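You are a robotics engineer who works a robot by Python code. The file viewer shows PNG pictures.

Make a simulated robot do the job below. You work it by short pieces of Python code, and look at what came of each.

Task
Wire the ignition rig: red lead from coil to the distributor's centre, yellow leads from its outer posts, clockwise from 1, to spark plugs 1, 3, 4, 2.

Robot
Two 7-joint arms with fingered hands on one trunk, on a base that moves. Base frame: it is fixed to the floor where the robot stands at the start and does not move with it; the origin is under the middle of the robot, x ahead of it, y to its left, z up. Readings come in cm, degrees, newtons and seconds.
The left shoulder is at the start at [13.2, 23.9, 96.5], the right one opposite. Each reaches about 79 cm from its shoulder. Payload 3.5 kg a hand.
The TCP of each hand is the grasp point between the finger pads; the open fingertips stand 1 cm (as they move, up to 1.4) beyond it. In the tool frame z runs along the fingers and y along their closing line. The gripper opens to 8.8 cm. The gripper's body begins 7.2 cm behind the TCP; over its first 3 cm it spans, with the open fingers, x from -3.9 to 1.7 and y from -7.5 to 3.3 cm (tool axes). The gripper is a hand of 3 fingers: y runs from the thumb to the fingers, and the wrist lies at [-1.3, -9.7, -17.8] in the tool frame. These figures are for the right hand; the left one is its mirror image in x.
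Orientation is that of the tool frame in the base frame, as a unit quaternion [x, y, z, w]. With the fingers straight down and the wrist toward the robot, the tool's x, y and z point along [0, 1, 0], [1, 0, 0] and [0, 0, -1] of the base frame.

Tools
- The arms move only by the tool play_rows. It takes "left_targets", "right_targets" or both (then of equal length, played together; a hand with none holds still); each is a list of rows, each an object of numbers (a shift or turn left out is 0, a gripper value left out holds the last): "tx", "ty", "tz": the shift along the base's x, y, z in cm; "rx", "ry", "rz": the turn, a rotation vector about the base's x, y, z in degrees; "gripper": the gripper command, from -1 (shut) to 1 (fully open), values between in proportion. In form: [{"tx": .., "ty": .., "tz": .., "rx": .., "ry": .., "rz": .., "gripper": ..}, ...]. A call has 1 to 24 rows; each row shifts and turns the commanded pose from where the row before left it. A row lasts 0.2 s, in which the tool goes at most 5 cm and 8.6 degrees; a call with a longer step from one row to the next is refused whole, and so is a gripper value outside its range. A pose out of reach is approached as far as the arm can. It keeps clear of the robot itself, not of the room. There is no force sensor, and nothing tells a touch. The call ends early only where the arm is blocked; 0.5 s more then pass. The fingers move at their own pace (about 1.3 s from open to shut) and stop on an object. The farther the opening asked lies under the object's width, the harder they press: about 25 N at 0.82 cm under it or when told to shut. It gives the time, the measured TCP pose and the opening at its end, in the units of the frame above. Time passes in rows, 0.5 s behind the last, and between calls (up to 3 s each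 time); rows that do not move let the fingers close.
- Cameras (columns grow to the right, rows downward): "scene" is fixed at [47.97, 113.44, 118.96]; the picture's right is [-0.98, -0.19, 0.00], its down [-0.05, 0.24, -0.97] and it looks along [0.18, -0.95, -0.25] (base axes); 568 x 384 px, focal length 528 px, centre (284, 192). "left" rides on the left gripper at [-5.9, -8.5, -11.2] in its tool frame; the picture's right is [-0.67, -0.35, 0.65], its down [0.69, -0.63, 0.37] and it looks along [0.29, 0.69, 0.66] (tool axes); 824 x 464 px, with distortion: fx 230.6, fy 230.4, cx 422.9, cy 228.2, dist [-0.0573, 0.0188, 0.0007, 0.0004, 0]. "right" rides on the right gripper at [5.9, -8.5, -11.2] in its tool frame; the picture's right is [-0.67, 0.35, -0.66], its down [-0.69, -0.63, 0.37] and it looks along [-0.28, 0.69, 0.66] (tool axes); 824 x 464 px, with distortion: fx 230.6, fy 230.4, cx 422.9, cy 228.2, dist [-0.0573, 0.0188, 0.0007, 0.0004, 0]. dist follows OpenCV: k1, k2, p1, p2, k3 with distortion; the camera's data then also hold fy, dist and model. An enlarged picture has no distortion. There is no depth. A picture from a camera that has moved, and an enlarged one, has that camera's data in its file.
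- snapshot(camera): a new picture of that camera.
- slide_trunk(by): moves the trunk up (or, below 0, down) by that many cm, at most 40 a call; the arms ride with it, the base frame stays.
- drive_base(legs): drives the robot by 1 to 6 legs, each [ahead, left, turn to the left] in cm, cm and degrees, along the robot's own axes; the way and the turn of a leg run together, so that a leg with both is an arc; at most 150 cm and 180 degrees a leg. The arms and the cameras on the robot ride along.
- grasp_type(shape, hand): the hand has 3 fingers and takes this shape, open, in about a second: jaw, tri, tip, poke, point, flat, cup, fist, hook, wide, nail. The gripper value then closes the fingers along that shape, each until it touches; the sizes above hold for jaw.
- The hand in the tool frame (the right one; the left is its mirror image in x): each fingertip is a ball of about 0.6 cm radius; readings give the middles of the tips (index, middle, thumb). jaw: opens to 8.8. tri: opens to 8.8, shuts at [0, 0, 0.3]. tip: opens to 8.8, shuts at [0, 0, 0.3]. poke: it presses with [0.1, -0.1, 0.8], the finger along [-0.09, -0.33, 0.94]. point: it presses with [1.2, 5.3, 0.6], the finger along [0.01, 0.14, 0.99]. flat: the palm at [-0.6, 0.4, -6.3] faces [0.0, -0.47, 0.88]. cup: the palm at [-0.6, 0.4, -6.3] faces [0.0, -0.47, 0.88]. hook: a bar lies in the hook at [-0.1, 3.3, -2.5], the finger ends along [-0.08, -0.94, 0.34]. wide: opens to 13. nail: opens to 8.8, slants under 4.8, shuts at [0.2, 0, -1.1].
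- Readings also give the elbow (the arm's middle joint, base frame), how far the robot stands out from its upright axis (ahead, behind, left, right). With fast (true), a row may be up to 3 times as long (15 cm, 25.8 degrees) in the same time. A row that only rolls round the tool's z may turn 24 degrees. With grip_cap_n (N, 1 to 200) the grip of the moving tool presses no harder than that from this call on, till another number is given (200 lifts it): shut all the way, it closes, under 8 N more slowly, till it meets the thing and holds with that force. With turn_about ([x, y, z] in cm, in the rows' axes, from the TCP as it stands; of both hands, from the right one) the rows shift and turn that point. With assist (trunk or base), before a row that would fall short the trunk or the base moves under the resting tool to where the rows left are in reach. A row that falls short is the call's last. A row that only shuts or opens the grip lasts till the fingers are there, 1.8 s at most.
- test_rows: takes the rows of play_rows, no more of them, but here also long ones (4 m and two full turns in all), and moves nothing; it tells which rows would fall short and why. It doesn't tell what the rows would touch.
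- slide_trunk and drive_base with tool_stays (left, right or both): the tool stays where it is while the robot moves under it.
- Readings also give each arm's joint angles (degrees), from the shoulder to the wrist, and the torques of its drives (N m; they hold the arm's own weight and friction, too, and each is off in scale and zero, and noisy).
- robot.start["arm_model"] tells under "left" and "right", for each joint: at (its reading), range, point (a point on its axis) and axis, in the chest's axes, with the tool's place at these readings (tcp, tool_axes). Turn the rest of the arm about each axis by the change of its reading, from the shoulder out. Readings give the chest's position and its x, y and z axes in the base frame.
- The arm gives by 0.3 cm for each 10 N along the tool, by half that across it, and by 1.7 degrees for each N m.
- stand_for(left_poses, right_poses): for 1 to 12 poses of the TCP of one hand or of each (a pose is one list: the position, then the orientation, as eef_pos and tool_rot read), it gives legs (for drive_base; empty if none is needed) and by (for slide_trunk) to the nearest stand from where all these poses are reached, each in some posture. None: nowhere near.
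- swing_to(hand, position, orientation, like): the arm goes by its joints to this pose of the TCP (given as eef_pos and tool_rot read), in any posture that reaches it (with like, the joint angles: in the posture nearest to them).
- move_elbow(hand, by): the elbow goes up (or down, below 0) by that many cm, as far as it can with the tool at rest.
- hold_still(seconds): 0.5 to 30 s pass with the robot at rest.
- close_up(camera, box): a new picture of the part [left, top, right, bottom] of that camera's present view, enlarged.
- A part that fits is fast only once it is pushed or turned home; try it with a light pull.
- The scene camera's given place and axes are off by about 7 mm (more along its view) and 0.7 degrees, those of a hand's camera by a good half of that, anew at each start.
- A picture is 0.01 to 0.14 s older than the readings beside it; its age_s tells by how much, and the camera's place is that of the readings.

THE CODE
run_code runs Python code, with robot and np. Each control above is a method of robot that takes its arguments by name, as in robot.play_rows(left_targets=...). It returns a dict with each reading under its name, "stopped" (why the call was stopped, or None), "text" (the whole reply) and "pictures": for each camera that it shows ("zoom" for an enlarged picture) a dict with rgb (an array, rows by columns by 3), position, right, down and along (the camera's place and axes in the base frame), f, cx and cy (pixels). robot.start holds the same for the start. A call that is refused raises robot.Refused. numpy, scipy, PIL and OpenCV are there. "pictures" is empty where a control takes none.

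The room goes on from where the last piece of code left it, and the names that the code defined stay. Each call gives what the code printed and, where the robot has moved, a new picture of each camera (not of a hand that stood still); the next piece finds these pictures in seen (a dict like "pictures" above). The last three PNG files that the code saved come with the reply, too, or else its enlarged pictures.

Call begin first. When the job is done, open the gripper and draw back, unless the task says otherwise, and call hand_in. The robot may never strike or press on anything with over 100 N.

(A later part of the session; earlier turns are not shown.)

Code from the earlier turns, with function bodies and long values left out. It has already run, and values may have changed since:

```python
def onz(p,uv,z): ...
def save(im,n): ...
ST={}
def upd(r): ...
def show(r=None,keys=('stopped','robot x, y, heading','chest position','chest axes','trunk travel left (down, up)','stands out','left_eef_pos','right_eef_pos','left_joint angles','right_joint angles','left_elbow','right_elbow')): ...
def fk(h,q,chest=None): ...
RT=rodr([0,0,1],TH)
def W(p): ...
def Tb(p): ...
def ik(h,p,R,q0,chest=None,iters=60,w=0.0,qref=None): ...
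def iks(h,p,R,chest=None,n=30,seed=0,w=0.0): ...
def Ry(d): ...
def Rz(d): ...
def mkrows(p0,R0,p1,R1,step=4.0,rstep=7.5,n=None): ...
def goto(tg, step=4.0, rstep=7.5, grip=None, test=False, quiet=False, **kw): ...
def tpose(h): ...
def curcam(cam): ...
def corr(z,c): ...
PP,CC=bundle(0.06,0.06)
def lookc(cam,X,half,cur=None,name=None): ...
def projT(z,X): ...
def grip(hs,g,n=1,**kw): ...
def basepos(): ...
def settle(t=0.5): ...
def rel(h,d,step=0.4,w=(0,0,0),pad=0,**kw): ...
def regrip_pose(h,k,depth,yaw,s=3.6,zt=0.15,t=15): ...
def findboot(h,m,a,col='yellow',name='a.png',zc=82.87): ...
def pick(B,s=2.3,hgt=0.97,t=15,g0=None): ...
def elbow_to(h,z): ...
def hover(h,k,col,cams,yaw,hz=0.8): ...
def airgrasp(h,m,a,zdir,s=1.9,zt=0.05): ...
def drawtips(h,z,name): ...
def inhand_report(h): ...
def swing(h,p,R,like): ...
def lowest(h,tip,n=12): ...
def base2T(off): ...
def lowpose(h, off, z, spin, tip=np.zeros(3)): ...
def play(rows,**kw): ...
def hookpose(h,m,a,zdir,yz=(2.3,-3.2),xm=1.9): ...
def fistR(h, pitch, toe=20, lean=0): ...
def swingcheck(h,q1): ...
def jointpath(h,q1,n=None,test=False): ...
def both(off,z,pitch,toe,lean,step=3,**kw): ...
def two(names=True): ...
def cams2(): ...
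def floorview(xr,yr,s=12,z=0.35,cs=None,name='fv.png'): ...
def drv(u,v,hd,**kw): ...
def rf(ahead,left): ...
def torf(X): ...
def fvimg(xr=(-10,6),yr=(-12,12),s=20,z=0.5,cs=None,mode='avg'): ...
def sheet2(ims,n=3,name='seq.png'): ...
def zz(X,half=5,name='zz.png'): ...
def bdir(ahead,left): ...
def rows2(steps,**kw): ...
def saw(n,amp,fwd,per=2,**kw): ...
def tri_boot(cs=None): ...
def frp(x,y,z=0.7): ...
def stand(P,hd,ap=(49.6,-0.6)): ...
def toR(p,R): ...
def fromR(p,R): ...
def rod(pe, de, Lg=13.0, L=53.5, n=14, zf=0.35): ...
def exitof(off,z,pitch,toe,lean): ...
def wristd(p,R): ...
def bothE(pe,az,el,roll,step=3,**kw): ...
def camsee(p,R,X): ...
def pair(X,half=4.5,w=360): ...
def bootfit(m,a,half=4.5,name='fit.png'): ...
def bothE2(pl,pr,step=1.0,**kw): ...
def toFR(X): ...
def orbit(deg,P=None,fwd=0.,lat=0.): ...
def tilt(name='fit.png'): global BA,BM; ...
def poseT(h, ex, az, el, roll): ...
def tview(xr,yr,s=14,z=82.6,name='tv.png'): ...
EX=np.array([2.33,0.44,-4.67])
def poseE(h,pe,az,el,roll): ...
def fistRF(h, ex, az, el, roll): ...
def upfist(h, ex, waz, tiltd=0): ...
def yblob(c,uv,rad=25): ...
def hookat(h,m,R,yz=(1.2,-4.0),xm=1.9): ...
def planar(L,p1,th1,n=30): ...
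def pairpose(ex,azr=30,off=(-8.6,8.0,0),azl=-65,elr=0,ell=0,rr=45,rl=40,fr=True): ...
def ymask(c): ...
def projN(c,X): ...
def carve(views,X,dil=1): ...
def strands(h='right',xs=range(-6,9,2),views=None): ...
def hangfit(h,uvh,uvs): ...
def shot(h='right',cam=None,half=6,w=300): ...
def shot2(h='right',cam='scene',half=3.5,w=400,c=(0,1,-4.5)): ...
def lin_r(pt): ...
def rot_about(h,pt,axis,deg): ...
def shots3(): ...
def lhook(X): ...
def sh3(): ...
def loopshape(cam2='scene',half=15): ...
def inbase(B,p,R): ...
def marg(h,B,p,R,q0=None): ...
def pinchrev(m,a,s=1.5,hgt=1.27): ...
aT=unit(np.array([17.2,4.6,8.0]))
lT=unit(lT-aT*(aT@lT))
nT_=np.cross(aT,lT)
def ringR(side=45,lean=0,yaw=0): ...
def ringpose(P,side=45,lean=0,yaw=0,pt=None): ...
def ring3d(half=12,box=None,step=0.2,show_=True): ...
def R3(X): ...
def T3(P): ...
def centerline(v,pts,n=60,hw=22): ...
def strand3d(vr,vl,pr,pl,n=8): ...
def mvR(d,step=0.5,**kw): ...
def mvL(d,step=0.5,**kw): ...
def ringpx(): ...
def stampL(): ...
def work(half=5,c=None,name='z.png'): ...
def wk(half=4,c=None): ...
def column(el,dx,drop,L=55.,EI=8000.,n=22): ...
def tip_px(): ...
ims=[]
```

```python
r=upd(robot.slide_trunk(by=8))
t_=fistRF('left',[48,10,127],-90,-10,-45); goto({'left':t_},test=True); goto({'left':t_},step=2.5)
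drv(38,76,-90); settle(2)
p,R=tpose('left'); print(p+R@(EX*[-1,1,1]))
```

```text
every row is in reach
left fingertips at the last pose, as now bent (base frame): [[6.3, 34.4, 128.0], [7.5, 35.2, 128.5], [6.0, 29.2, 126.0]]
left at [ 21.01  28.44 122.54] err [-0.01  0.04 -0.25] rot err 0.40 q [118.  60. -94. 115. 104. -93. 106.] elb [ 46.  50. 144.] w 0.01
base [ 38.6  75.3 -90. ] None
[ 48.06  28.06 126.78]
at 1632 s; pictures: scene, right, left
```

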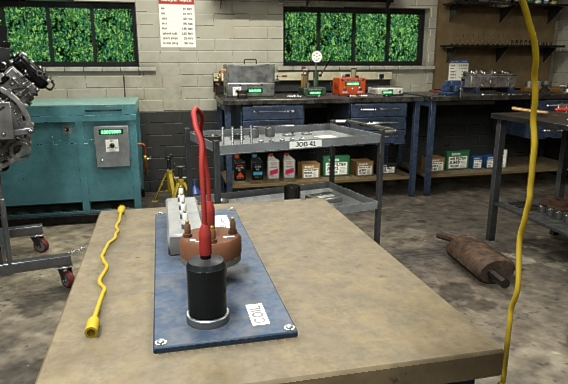

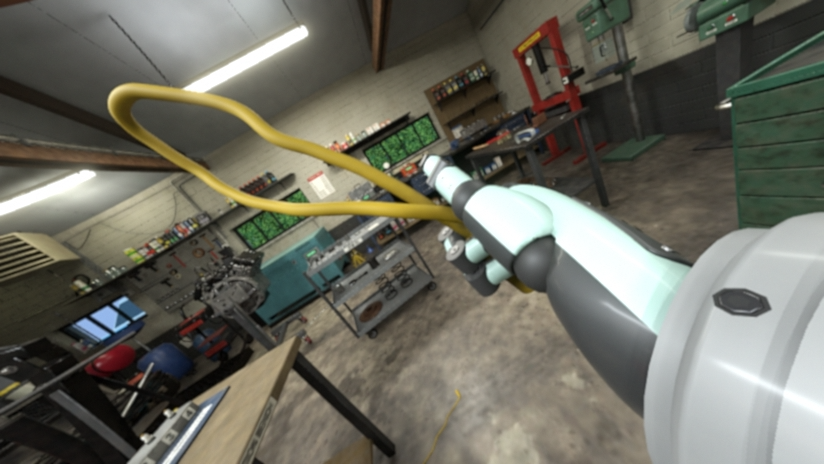

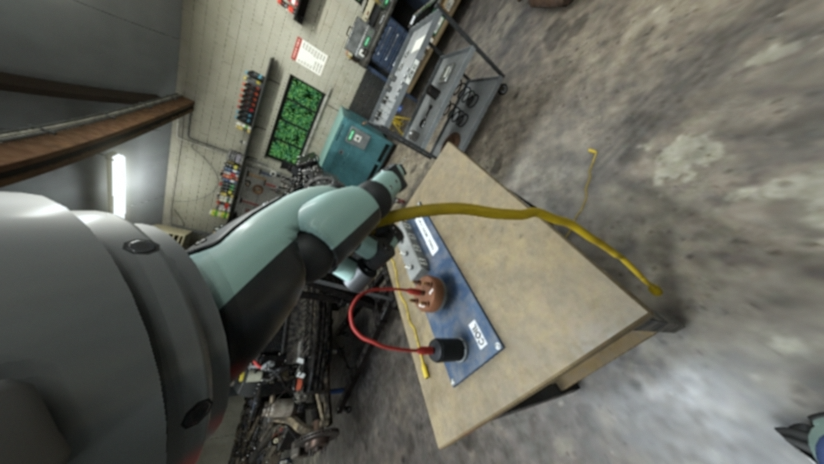

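```python
goto({'left':poseT('left',[49,22.5,127],-180,-10,-45)},step=0.8); settle(1)
goto({'left':poseT('left',[63,23.5,120],-180,-15,-40)},step=1.2); 
drv(56,76,-90,tool_stays='left')
goto({'left':poseT('left',[74,27,112],-180,-20,-35)},step=1.2); settle(0.5)
```

```text
left at [ 52.2   22.68 122.87] err [0.09 0.05 0.08] rot err 0.38 q [114.  57. -92. 103. 101. -89.  95.] elb [ 75.  49. 143.] w 0.01
left at [ 66.45  24.   116.05] err [-0.   -0.03 -0.05] rot err 0.44 q [103.  75. -94. 110.  92. -82.  81.] elb [ 84.  53. 138.] w 0.01
base [ 55.5  76.4 -89.9] None
left at [ 77.73  27.93 108.16] err [-0.03 -0.01 -0.32] rot err 0.34 q [ 102.   61. -102.  113.   90.  -89.  100.] elb [ 96.  49. 137.] w 0.01
at 1649 s; pictures: scene, right, left
```

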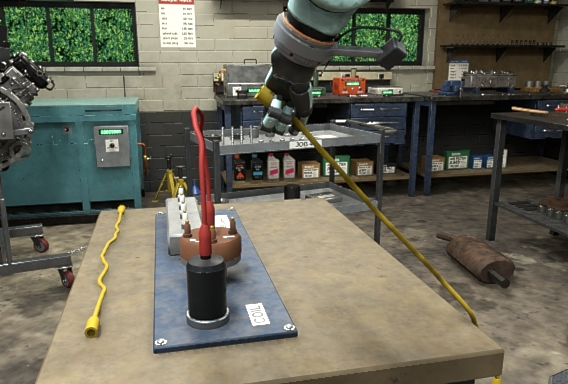

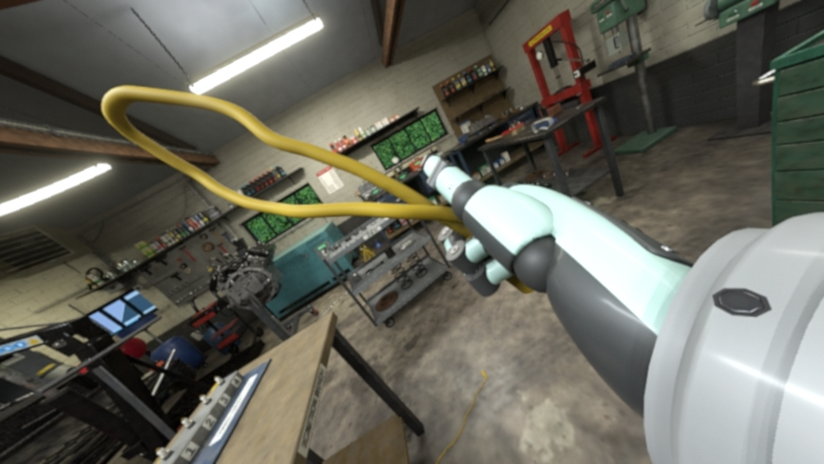

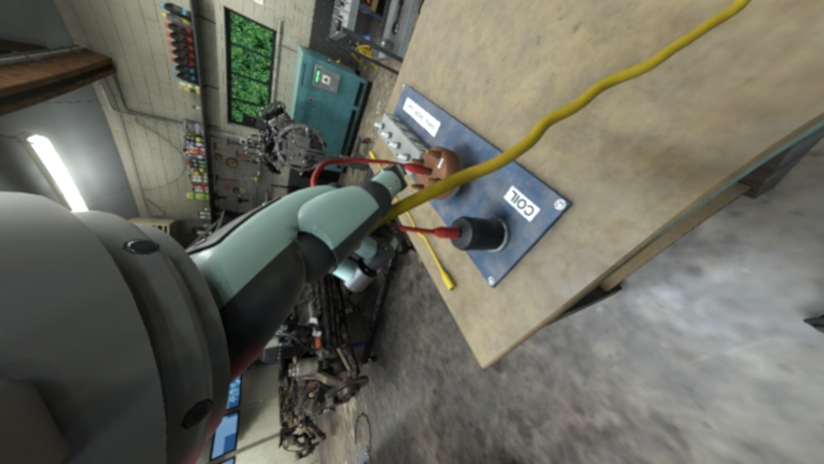

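```python
drv(76,76,-90,tool_stays='left')
goto({'left':poseT('left',[82,29,106],-180,-20,-30)},step=1.2)
goto({'left':poseT('left',[90,28.5,96],-180,-15,-25)},step=1.0); settle(0.5)
```

```text
base [ 75.6  76.  -90. ] None
left at [ 85.83  30.48 102.59] err [0.11 0.14 0.02] rot err 0.37 q [ 103.   37. -104.  104.   98.  -93.  116.] elb [105.  43. 135.] w 0.01
left at [93.64 30.08 92.39] err [ 0.26 -0.15  0.  ] rot err 0.55 q [  87.   45. -106.  101.   82.  -79.  106.] elb [111.  44. 128.] w 0.01
at 1660 s; pictures: scene, right, left
```

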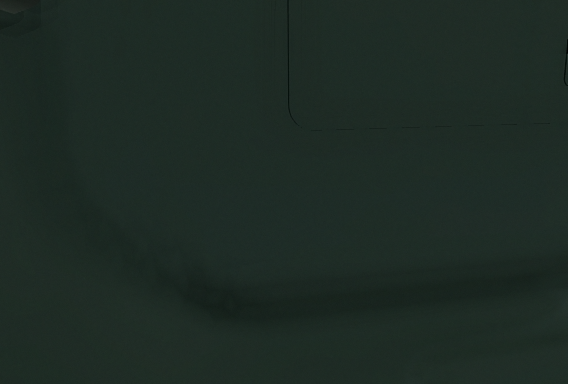

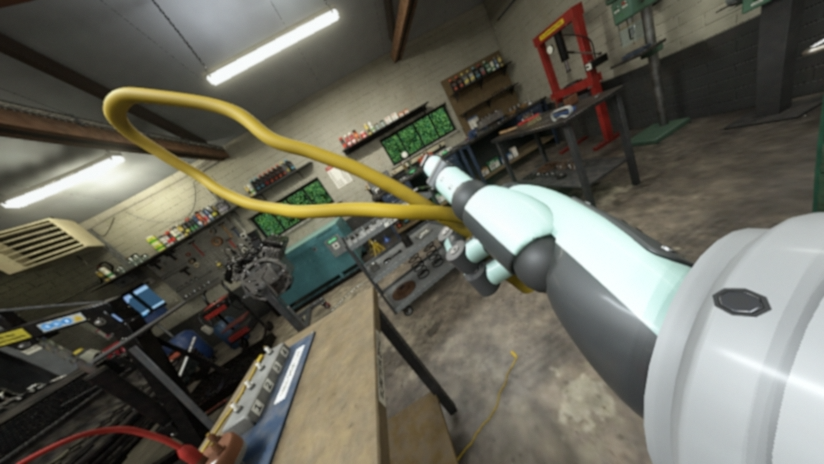

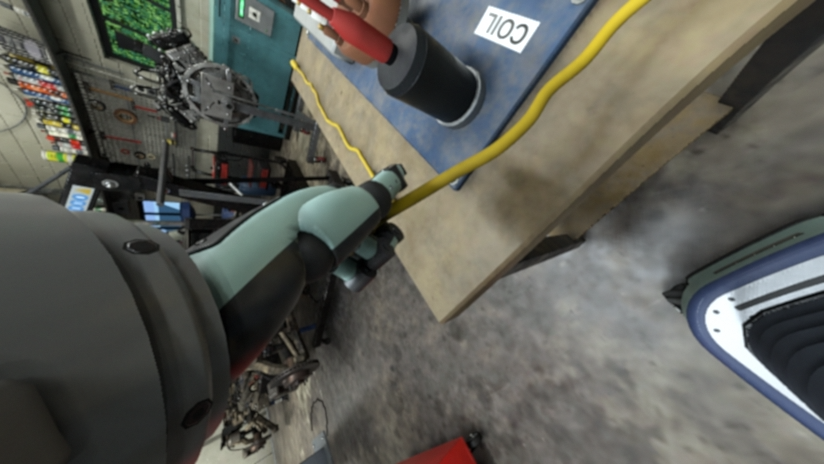

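```python
t_=fistRF('right',[50,-48,104],60,0,-20); goto({'right':t_},test=True); goto({'right':t_},step=3,rstep=6); settle(0.5)
lookc('right',np.array([46,23,80.]),12,name='z.png');
```

```text
every row is in reach
right fingertips at the last pose, as now bent (base frame): [[13.2, 35.2, 104.9], [11.8, 35.4, 105.2], [16.4, 31.7, 101.7]]
right at [26.36 29.04 99.85] err [-0.22  0.02  0.05] rot err 0.39 q [ 34.  71. -26.  81.  95. -96.  69.] elb [ 25.  61. 120.] w 0.0
at 1664 s; pictures: scene, right, z.png
```

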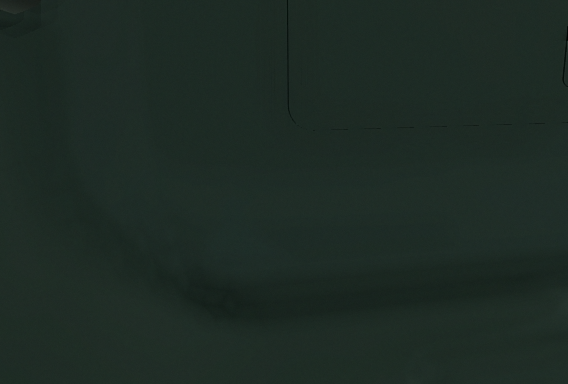

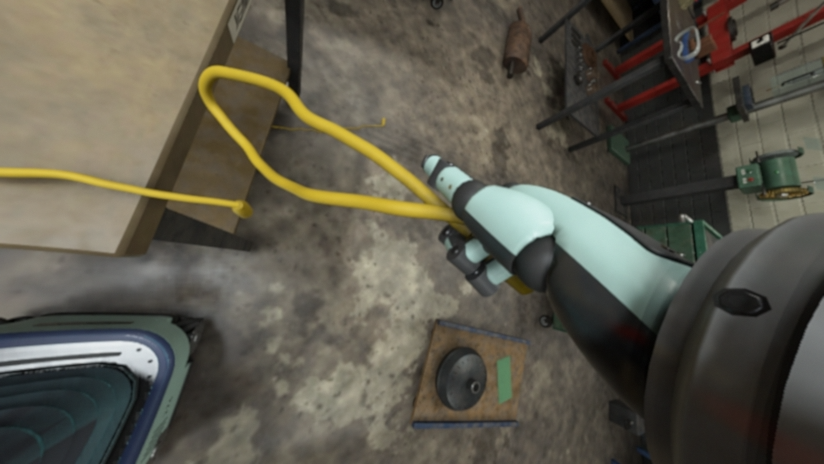

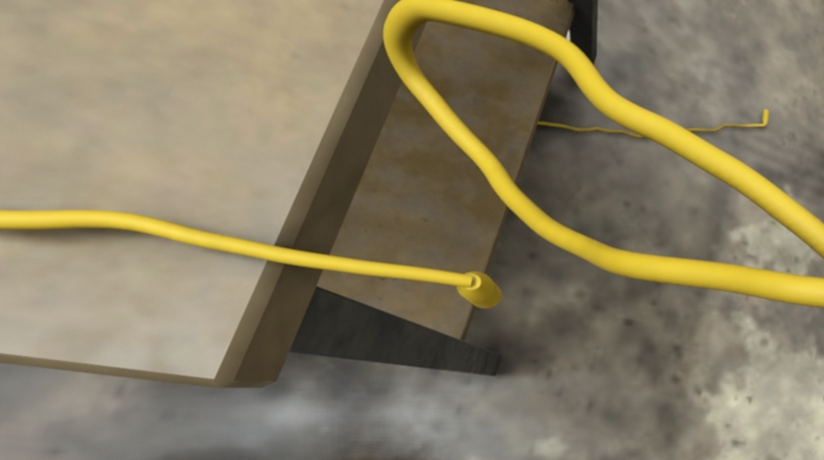

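```python
v=lookc('right',np.array([46,23,80.]),12)
print(Tb(onz(v,(275,255),82.5)).round(1),[Tb(onz(v,(472,282),z)).round(1) for z in [76,78,80]])
goto({'left':poseT('left',[94,26,91],-180,-10,-35)},step=0.8)
goto({'left':poseT('left',[96,23.5,87.2],-183,-3,-55)},step=0.6,rstep=3); settle(1)
v=lookc('right',np.array([46,23,80.]),12,name='z.png')
```

```text
[47.2 25.4 82.5] [array([41.5, 23.7, 76. ]), array([41.1, 24. , 78. ]), array([40.6, 24.3, 80. ])]
left at [96.78 27.12 86.99] err [-0.31  0.18  0.11] rot err 0.51 q [  76.   49. -105.   97.   57.  -65.  107.] elb [115.  46. 124.] w 0.01
left at [98.49 22.34 82.72] err [-0.04 -0.34  0.03] rot err 0.19 q [  61.   49. -100.   87.   14.  -52.  122.] elb [116.  49. 117.] w 0.01
at 1672 s; pictures: scene, left, z.png
```

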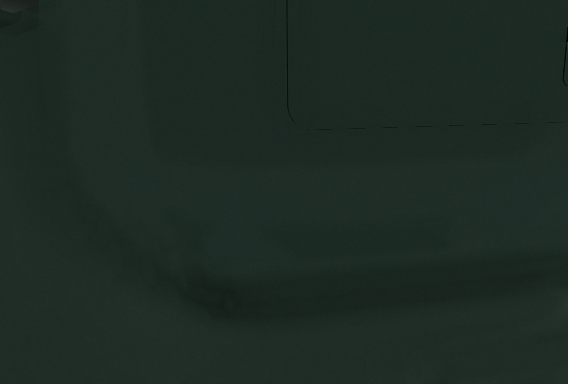

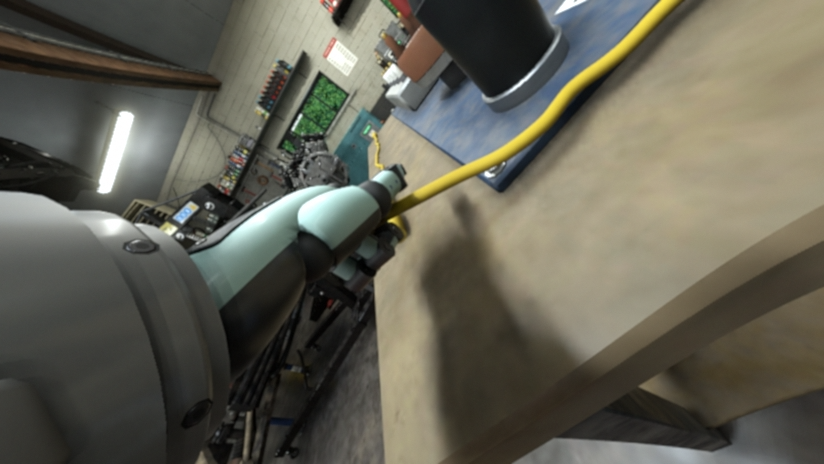

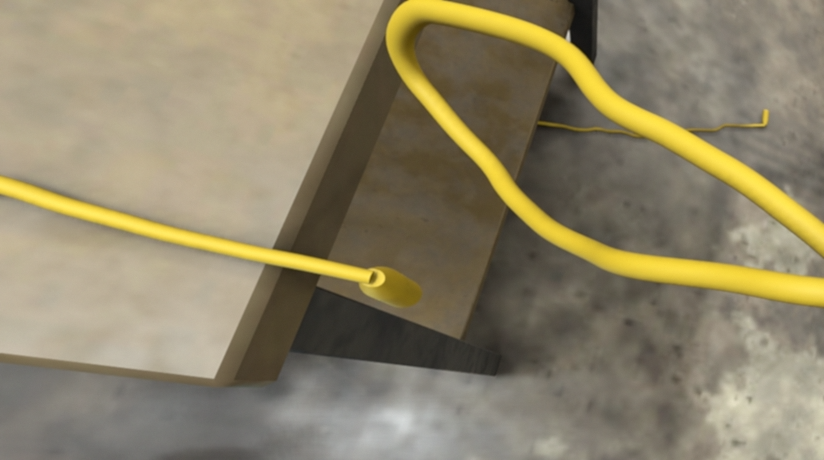

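```python
goto({'left':poseT('left',[94.2,24.2,86.3],-183,-3,-55)},step=0.4); settle(0.5)
for g in [-0.6,-0.3,0,0.4,0.8]: grip(['left'],g,2)
settle(1); a_=curcam('left')['rgb']
rel('left',[0,0,7],step=1.2); settle(1)
v=lookc('right',np.array([46,23,80.]),12); save(np.vstack([a_,np.pad(v['rgb'],((0,0),(0,824-v['rgb'].shape[1]),(0,0)))]),'z.png')
```

```text
left at [96.78 23.44 81.8 ] err [0.05 0.06 0.01] rot err 0.26 q [ 59.  47. -99.  88.  13. -56. 123.] elb [116.  49. 116.] w 0.01
at 1683 s; pictures: scene, left, z.png
```

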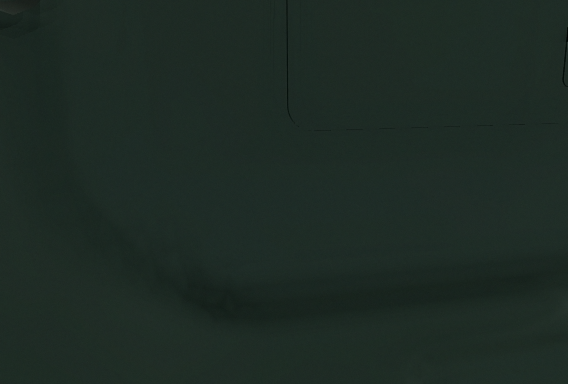

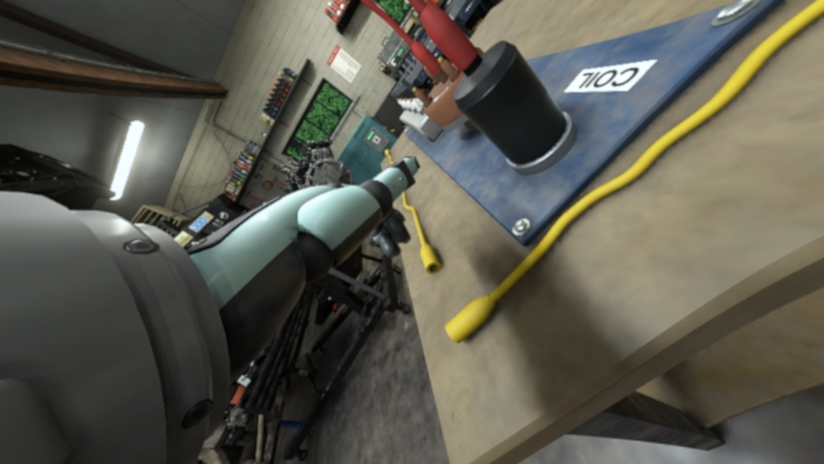

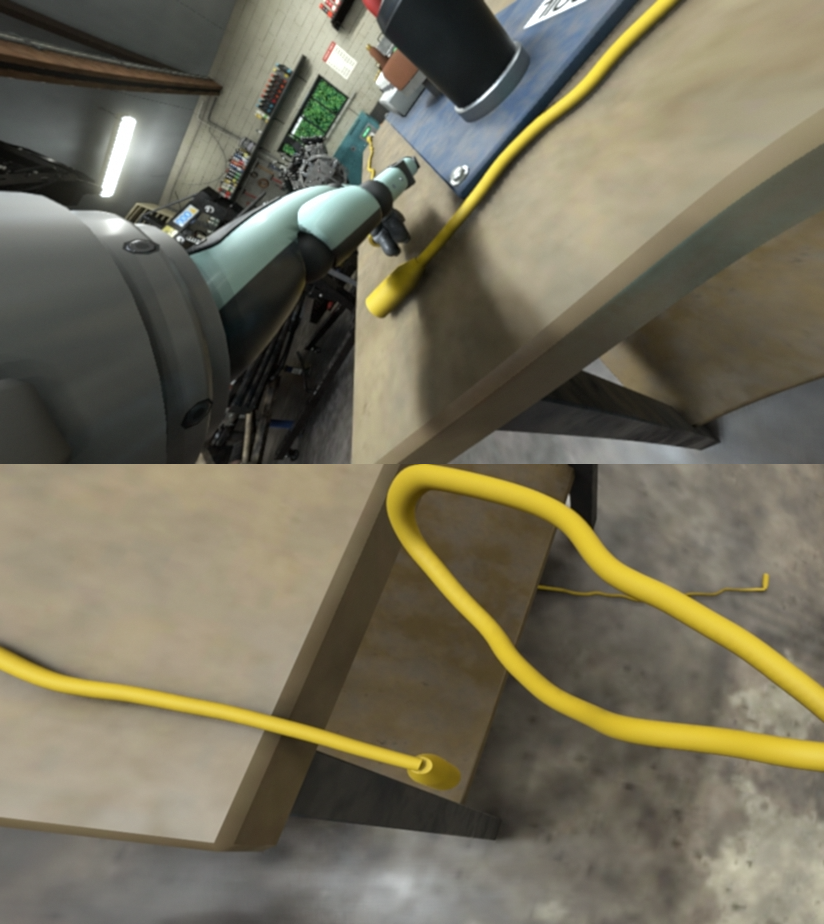

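```python
hb=Tb(onz(v,(425,765-464),81.3)); print(hb)
goto({'left':fistRF('left',[42,24,104],-90,0,-30)},step=3)
drv(10,76,-90)
jointpath('right',[30,35,10,105,100,-65,55])
drv(4,20,-90); drv(-6,6,-90); drv(-6,2,35); drv(-4,-4,35)
upd(robot.slide_trunk(by=-12))
_,RhL=upfist('left',[0,0,0],170)
t_=hookat('left',hb-[0,0,4.2],RhL,(-5,2),2.4); print(t_[0])
for s_ in iks('left',W(t_[0]),RT@t_[1],n=20,w=0.3)[:4]: print(round(s_[0]),s_[1].round())
print(ST['left_joint angles'])
goto({'left':t_},test=True)
```

```text
[41.93 26.   81.3 ]
left at [102.01  35.45  99.62] err [0.13 0.08 0.12] rot err 0.35 q [  88.   80. -105.  127.   72.  -62.   97.] elb [124.  55. 133.] w 3.58
base [ 11.3  76.1 -90.2] None
end [-10.22  23.34 123.56] dist other [76, 71, 67, 63, 59, 56, 55, 54, 54, 54]
right [28.9, 44.6, 2.6, 105.4, 102.3, -53.1, 52.9] [-33.03  58.09 108.22]
base [  4.   20.1 -90.3] None
base [ -6.4   6.2 -90. ] None
base [-5.8  1.9 35. ] None
base [-4.4 -4.2 34.7] None
[41.43 31.37 79.5 ]
51 [  60.   29.  -96.   78.  -27.  -79. -118.]
51 [  60.   29.  -96.   78.  -27.  -79. -118.]
51 [  60.   29.  -96.   78.  -27.  -79. -118.]
49 [ 42.  26. -68.  78.  99.  58.  11.]
[68.3, 86.9, -73.9, 135.2, 75.9, -76.0, 97.2]
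every row is in reach
left fingertips at the last pose, as now bent (base frame): [[23.7, 47.3, 80.0], [24.2, 47.7, 78.5], [21.6, 48.8, 83.6]]
at 1742 s; pictures: scene, right, left
```

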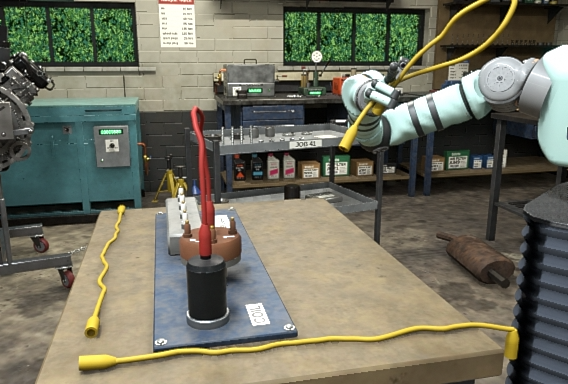

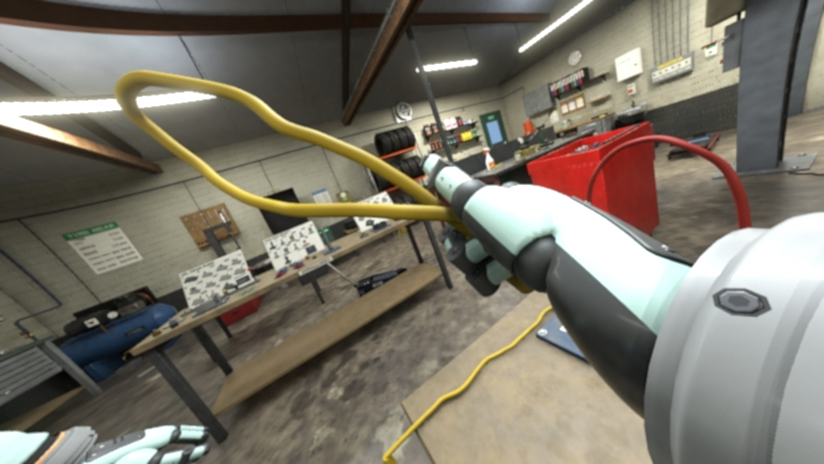

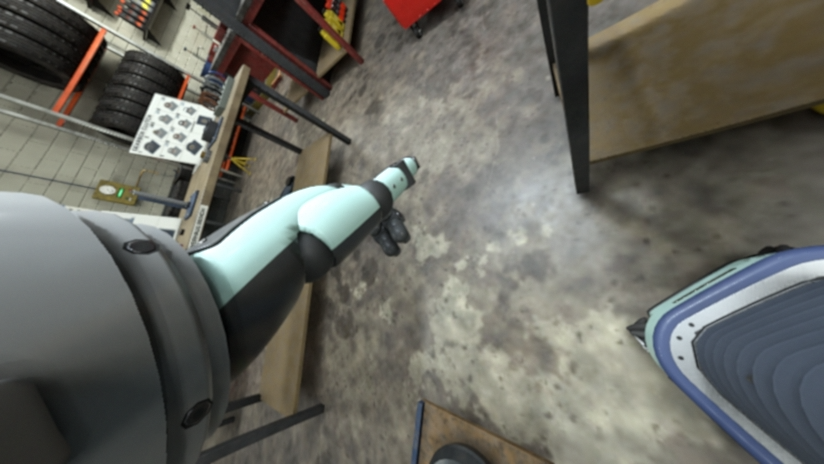

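```python
goto({'left':(t_[0]+[-10,3,0],t_[1])},step=3,rstep=6); settle(1)
c_=corr(curcam('left'),CC['left']); sc=corr(curcam('scene'),CC['scene'])
res=hangfit('left',projT(c_,(hb-[0,0,2.5])[None])[0],(512,345)); print(res)
```

```text
left at [31.34 34.17 79.37] err [-0.09 -0.2  -0.13] rot err 0.22 q [  1.   1. -10.  94. -50.   6. 137.] elb [-14.  18.  83.] w 3.58
(array([41.83, 25.83, 79.19]), array([0.11, 0.11]))
mouth [41.58 25.78 77.37] axis [-0.013, 0.007, -1.0] n [78, 61] med 0.012 sd [0.007, 0.004, 0.005, 0.002, 0.004] 
(array([41.58, 25.78, 77.37]), array([-0.01,  0.01, -1.  ]))
at 1747 s; pictures: scene, left, fit.png
```

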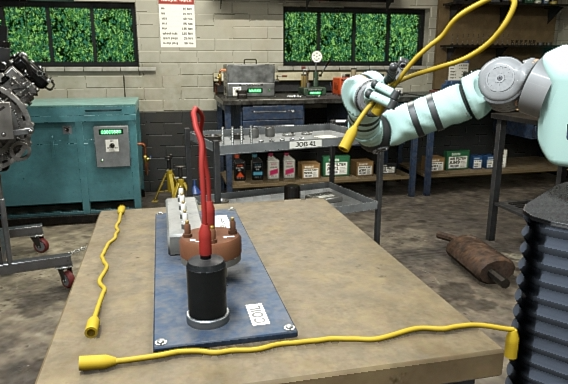

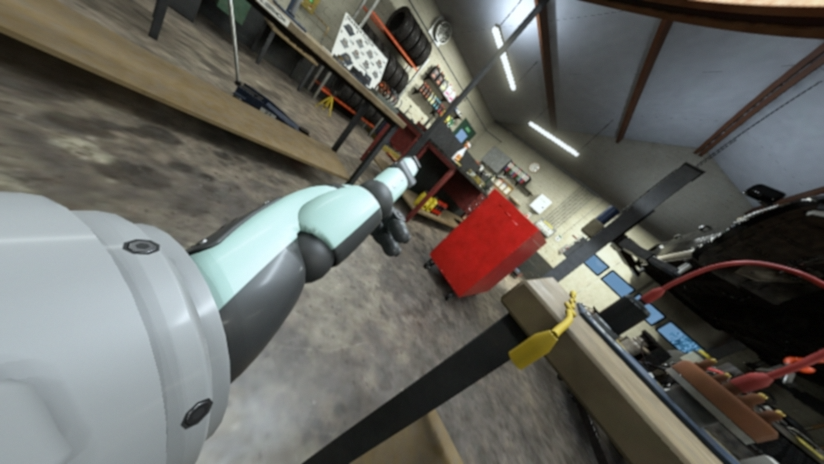

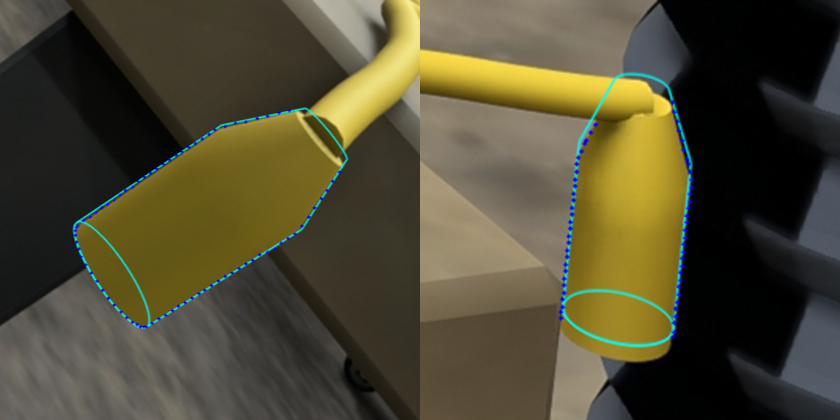

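```python
bm=res[0]-[0,0,0.1]
grip(['left'],0.7,2)
for yz in [(-5,0.5),(-2.5,-2.2),(1.3,-4.0)]:
    t_=hookat('left',bm,RhL,yz,2.0); tips_=np.array([[-0.7,2.2,-1.7],[0.9,2.4,-1.2],[-4.1,4.1,-3.5],[0,4.6,-2.3]])@RhL.T+t_[0]; print(yz,tips_[:,0].max().round(1))
goto({'left':hookat('left',bm,RhL,(-5,0.5),2.0)},step=1.5)
goto({'left':hookat('left',bm,RhL,(-2.5,-2.2),2.0)},step=1.0)
goto({'left':hookat('left',bm,RhL,(1.3,-4.0),2.0)},step=0.7); settle(0.5)
ims=[]; shot2('left','left',half=5); shot2('left','scene',half=5)
grip(['left'],-1,3,grip_cap_n=20); settle(3.5); shot2('left','left',half=5); shot2('left','scene',half=5); sheet2(ims,2); print(ST['left_fingertips'])
```

```text
(-5, 0.5) 42.0
(-2.5, -2.2) 43.9
(1.3, -4.0) 44.6
left at [42.78 30.85 79.32] err [0.26 0.14 0.05] rot err 0.17 q [ 26.  10. -36.  75.  84.  30.  10.] elb [-5. 28. 85.] w 3.42
left at [44.13 27.38 79.18] err [-0.27 -0.16 -0.09] rot err 0.17 q [ 27.   5. -37.  72.  81.  32.   9.] elb [-4. 26. 85.] w 3.42
left at [45.08 23.4  79.32] err [0.04 0.01 0.05] rot err 0.26 q [ 26.   0. -39.  70.  78.  35.   7.] elb [-3. 23. 85.] w 3.42
[[-0.68, -0.39, -5.21], [0.78, -0.45, -5.73], [-4.09, 4.05, -3.47]]
at 1759 s; pictures: scene, left, seq.png
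```

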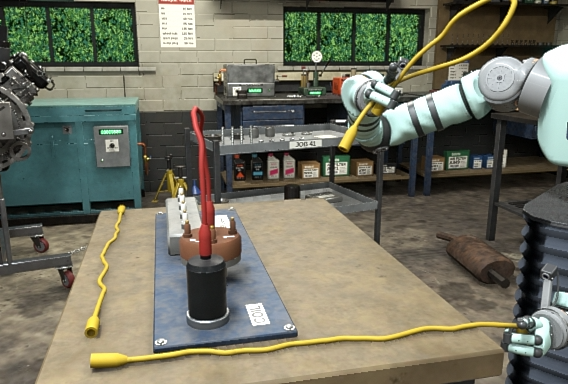

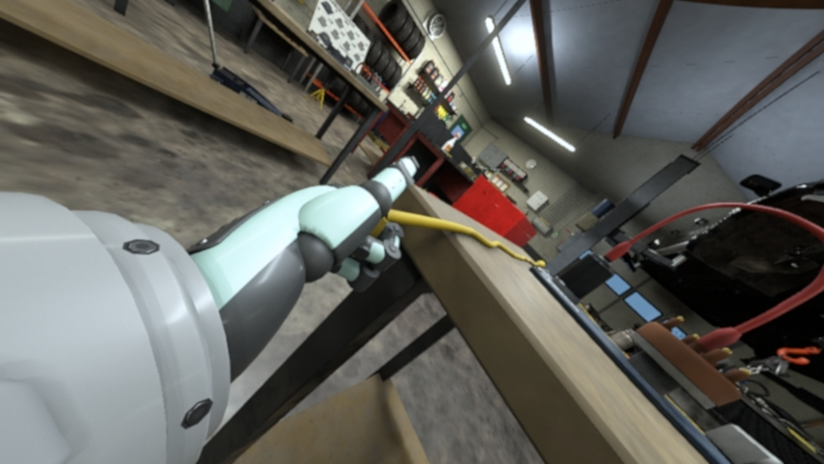

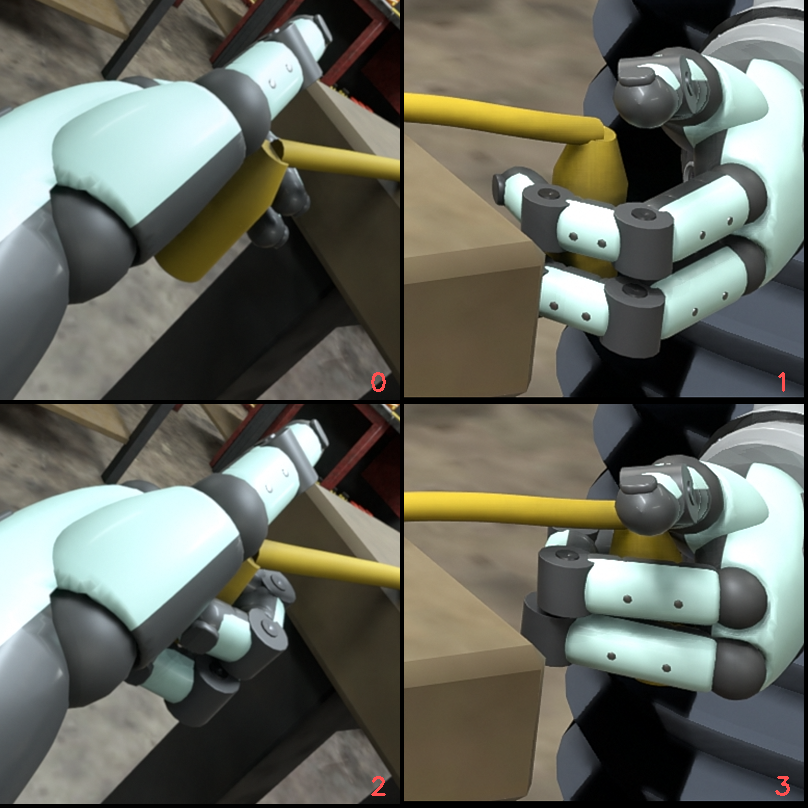

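```python
rel('left',[-1.5,0,4],step=0.8); rel('left',[1.5,0,16],step=2)
t_=fistRF('left',[54,4,118],-90,-10,-40)
q1,e,pts=ik('left',W(t_[0]),RT@t_[1],[110,50,-90,100,110,-95,100],w=0.3); print(q1.round(),e,ST['left_joint angles'])
q0=np.array(ST['left_joint angles'])
for t in np.linspace(0,1,9):
    p,R,_,_=fk('left',q0+(q1-q0)*t); R=RT.T@R; print(round(t,2),Tb(p).round(),'z',R[:,2].round(2),'thumb',(-R[:,0]).round(2))
print(tpose('right')[0])
```

```text
[ 125.   49.  -86.   96.  116. -104.  102.] 5.0411655418267565e-14 [41.1, 12.9, -44.8, 105.3, 125.0, 64.4, -47.1]
0.0 [ 45.  23. 100.] z [ 0.96 -0.28  0.  ] thumb [-0. -0.  1.]
0.12 [ 46.  16. 108.] z [ 0.78 -0.59  0.18] thumb [-0.3  -0.1   0.95]
0.25 [ 44.   9. 112.] z [ 0.48 -0.87  0.13] thumb [-0.45 -0.12  0.88]
0.38 [ 40.   4. 111.] z [ 0.18 -0.98 -0.12] thumb [-0.46 -0.19  0.87]
0.5 [ 38.   3. 108.] z [-0.06 -0.9  -0.42] thumb [-0.39 -0.37  0.84]
0.62 [ 37.   6. 105.] z [-0.19 -0.7  -0.69] thumb [-0.25 -0.65  0.72]
0.75 [ 36.  13. 104.] z [-0.23 -0.43 -0.87] thumb [-0.04 -0.89  0.45]
0.88 [ 37.  23. 107.] z [-0.19 -0.15 -0.97] thumb [ 0.24 -0.96  0.1 ]
1.0 [ 35.  32. 114.] z [-0.12  0.13 -0.98] thumb [ 0.56 -0.81 -0.17]
[ 51.19   9.2  111.33]
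at 1763 s; pictures: scene, left
```

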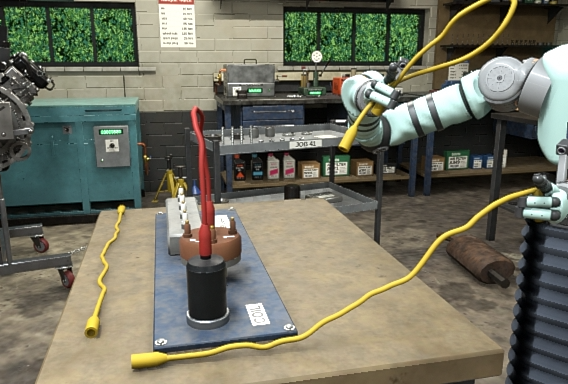

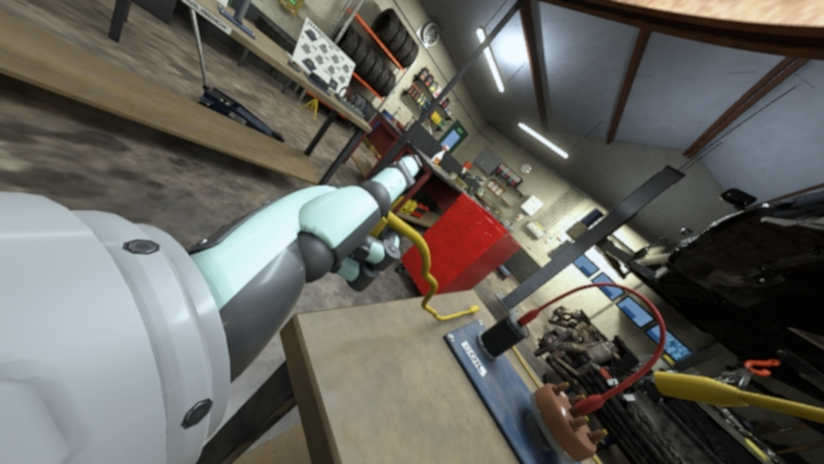

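```python
jointpath('right',[15,35,45,105,100,-65,55])
def jp_off(h,q1,off,n=None):
    q0=np.array(ST[h+'_joint angles'],float); q1=np.array(q1,float)
    if n is None: n=int(np.ceil(np.abs(q1-q0).max()/5.0))
    P=[]
    for t in np.linspace(0,1,n+1):
        p,R=fk(h,q0+(q1-q0)*t)[:2]; P.append((p+RT@np.array(off(t),float),R))
    rows=[]
    for (p0,R0),(p1,R1) in zip(P[:-1],P[1:]): rows+=mkrows(p0,R0,p1,R1)
    r=play({h:rows}); print(h,ST[h+'_joint angles'],tpose(h)[0])
jp_off('left',q1,lambda t:[4*np.sin(np.pi*t)+8*t,14*np.sin(np.pi*t)-8*t,4*np.sin(np.pi*t)])
```

```text
end [ 63.76 -13.85 107.8 ] dist other [20, 21, 23, 25, 27, 29, 31, 33, 35, 38, 40, 43]
right [-2.9, 57.0, 30.9, 104.2, 113.0, -31.3, 43.1] [ 28.1  -42.29  97.72]
left [136.6, 27.4, -100.7, 73.4, 123.5, -91.7, 95.8] [ 43.42  24.34 113.79]
at 1775 s; pictures: scene, right, left
```

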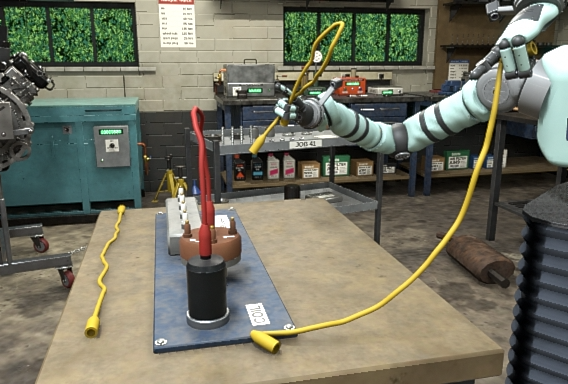

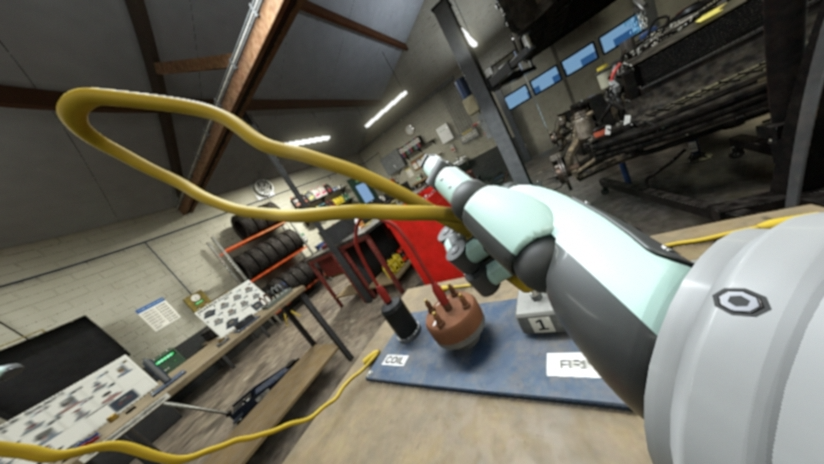

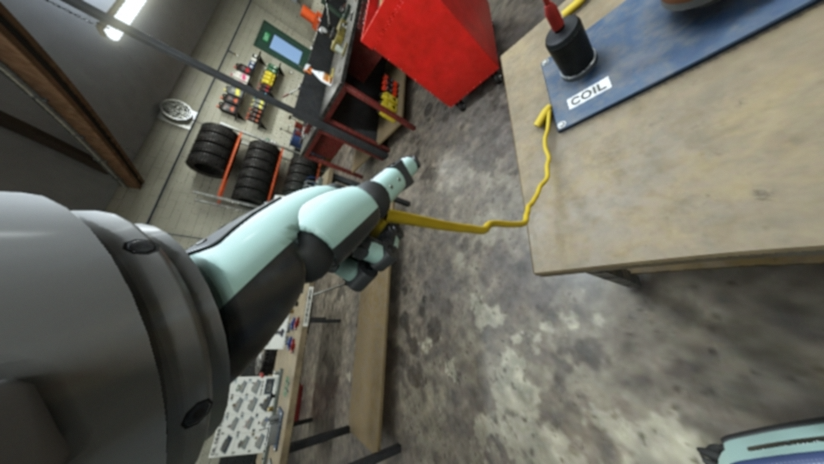

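```python
lookc('scene',np.array([76,24,83.]),5,name='z0.png')
drv(3,-1,35)
r=upd(robot.slide_trunk(by=10)); s1=lookc('scene',np.array([68,24,85.]),10)['rgb']
r=upd(robot.slide_trunk(by=10)); s2=lookc('scene',np.array([62,24,86.]),10)['rgb']
r=upd(robot.slide_trunk(by=5)); settle(3); s3=lookc('scene',np.array([55,24,88.]),10)['rgb']
save(np.hstack([s1,s2,s3]),'z.png'); print(tpose('left')[0])
```

```text
base [ 3.3 -0.7 35. ] None
[ 50.67  27.65 138.19]
at 1790 s; pictures: scene, right, left, z0.png, z.png
```

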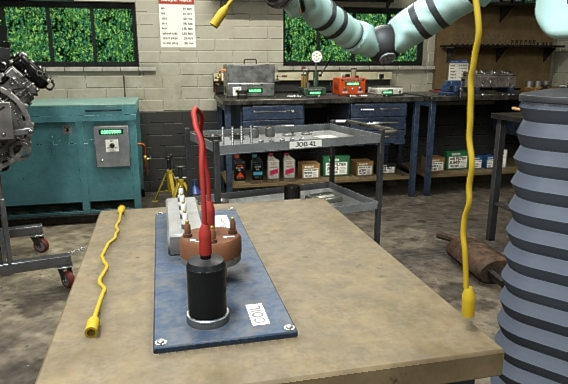

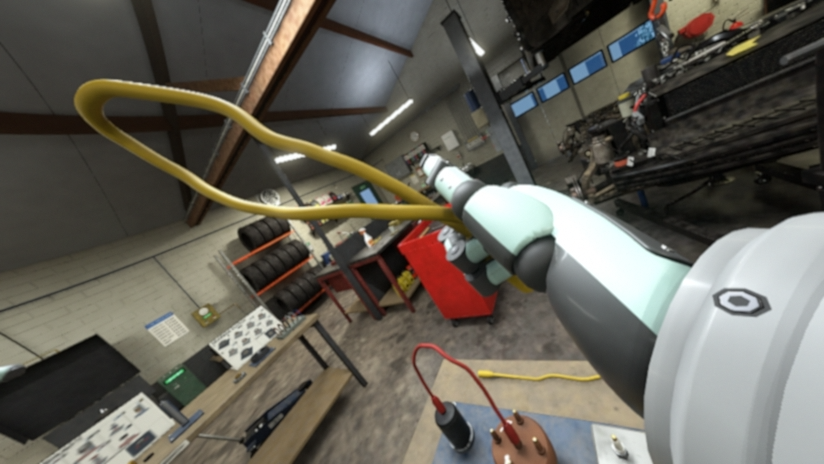

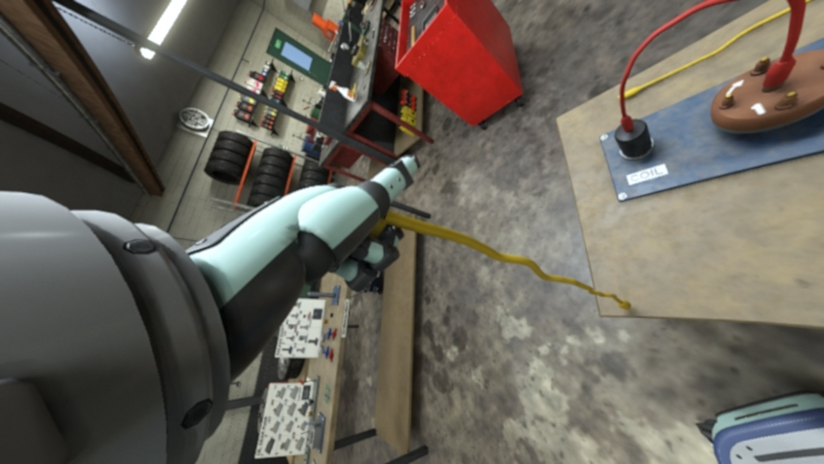

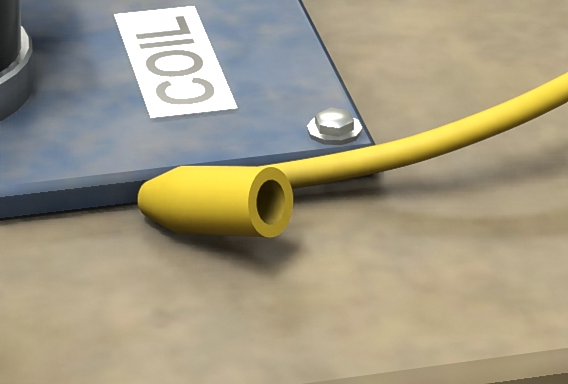

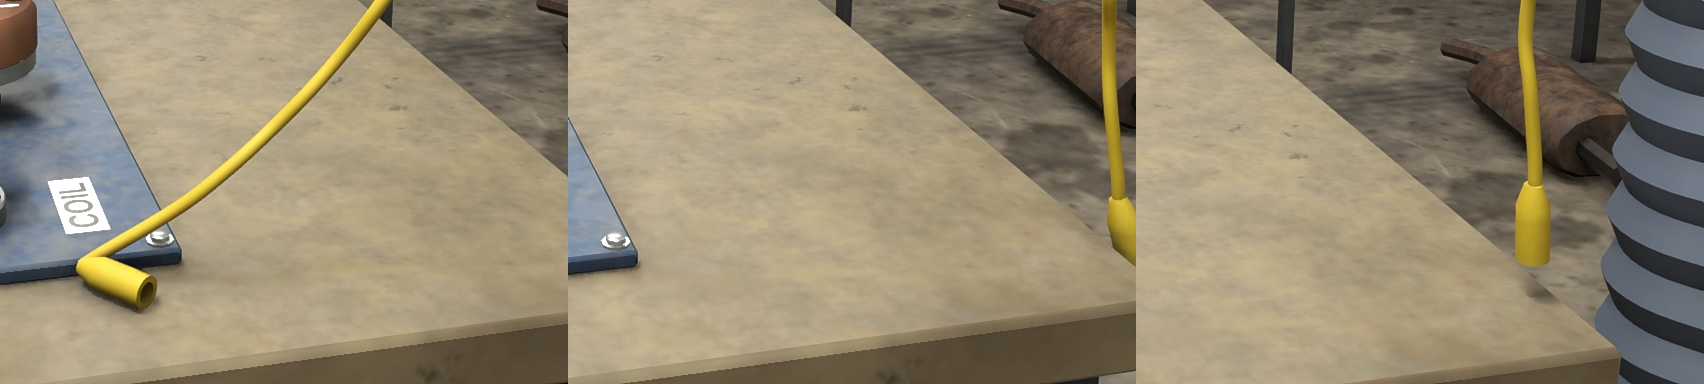

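```python
drv(-22,-14,35)
r=upd(robot.slide_trunk(by=-20))
def ringR2(side=35,lean=35,yaw=45):
    a=np.array([0,-np.sin(np.radians(side)),-np.cos(np.radians(side))]); n=np.array([1.,0,0]); l=np.cross(n,a)
    return Rz(yaw)@Ry(-lean)@np.c_[a,l,n]@np.c_[aT,lT,nT_].T
CP2=np.array([18.3,4.3,5.5])
def ringpose2(P,side=35,lean=35,yaw=45,pt=None):
    R=ringR2(side,lean,yaw); return fromR(np.array(P,float)-R@(CP2 if pt is None else pt),R)
for side,lean in [(35,35),(35,42),(25,42),(45,35)]:
    R=ringR2(side,lean); print(side,lean,'wrist',(R@(np.array([-1.3,-9.7,-17.8])-CP2)).round(1),'cam',(R@(np.array([5.9,-8.5,-11.2])-CP2)).round(1),'thumb',(R@(np.array([4,4.1,-3.5])-CP2)).round(1),'fist',(R@(EX-CP2)).round(1),'tail',(R@(np.array([-8,5,-7])-CP2)).round(1))
t_=ringpose2([46,-18,60])
print(ST['right_joint angles'],ST['chest_position'] if 'chest_position' in ST else [k for k in ST if 'chest' in k])
for s_ in iks('right',W(t_[0]),RT@t_[1],n=30,w=0.3)[:30:3]: print(round(s_[0]),s_[1].round())
```

```text
base [-22.  -14.2  35.1] None
35 35 wrist [-14.   -4.9  30.1] cam [-7.4 -2.6 23.1] thumb [-13.6  -2.6   9.6] fist [-13.8  -1.1  13.5] tail [-25.2  -2.1  14.4]
35 42 wrist [-16.5  -7.5  28.2] cam [-9.3 -4.5 22.1] thumb [-14.4  -3.4   8.2] fist [-14.9  -2.2  12.1] tail [-26.3  -3.3  12. ]
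25 42 wrist [-12.8 -11.8  28.7] cam [-6.6 -7.5 22.3] thumb [-13.1  -5.8   9. ] fist [-13.3  -5.   13.1] tail [-24.5  -7.4  13.8]
45 35 wrist [-17.2  -0.4  28.7] cam [-9.8  0.6 22.4] thumb [-14.7  -0.3   8.3] fist [-15.    1.7  12. ] tail [-26.6   1.8  11.8]
[-1.4, 57.1, 28.1, 102.1, 111.5, -31.9, 44.0] ['chest position', 'chest axes']
33 [  54.   58.  -93.  111. -121.   51.  -19.]
33 [  53.   58.  -92.  111. -121.   51.  -19.]
33 [  53.   58.  -92.  111. -121.   52.  -19.]
19 [  -1.   -1.   -1.  109.  141.  145. -120.]
at 1799 s; pictures: scene, right, left
```

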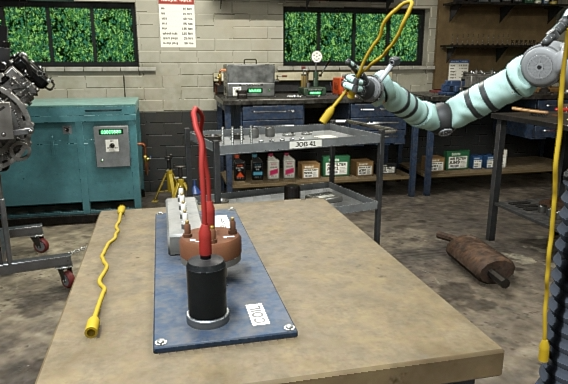

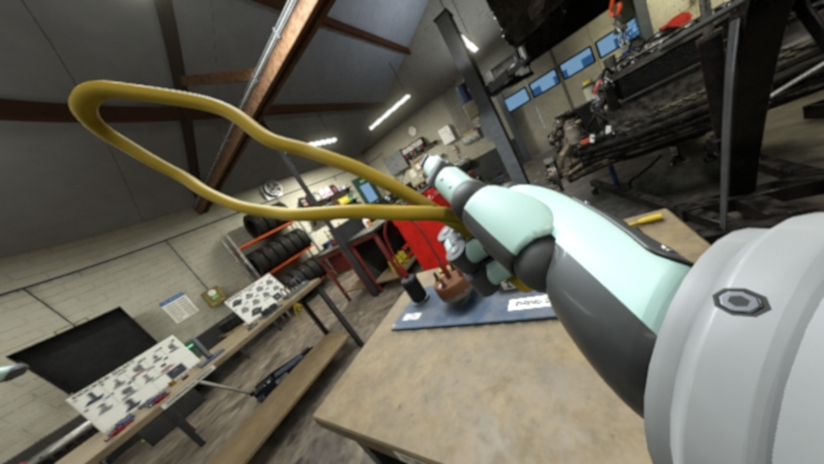

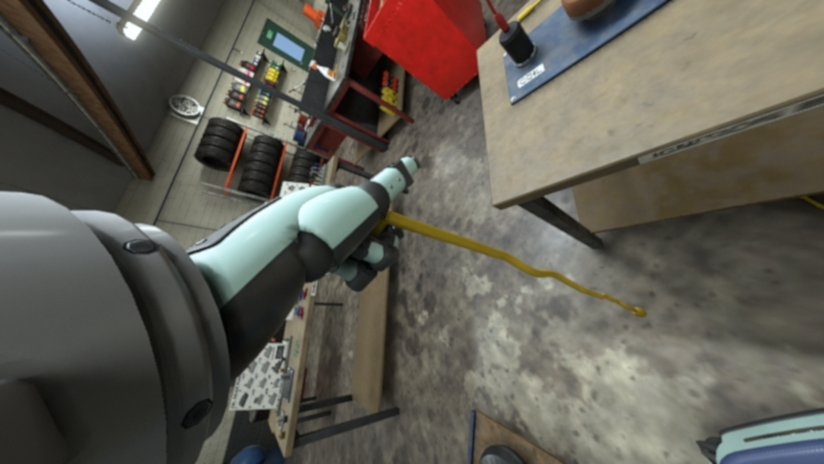

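```python
import inspect
print(basepos())
```

```text
(np.float64(-22.02279569344082), np.float64(-14.184927558678773), 35.1)
at 1799 s; pictures: none, as the robot has not moved
```

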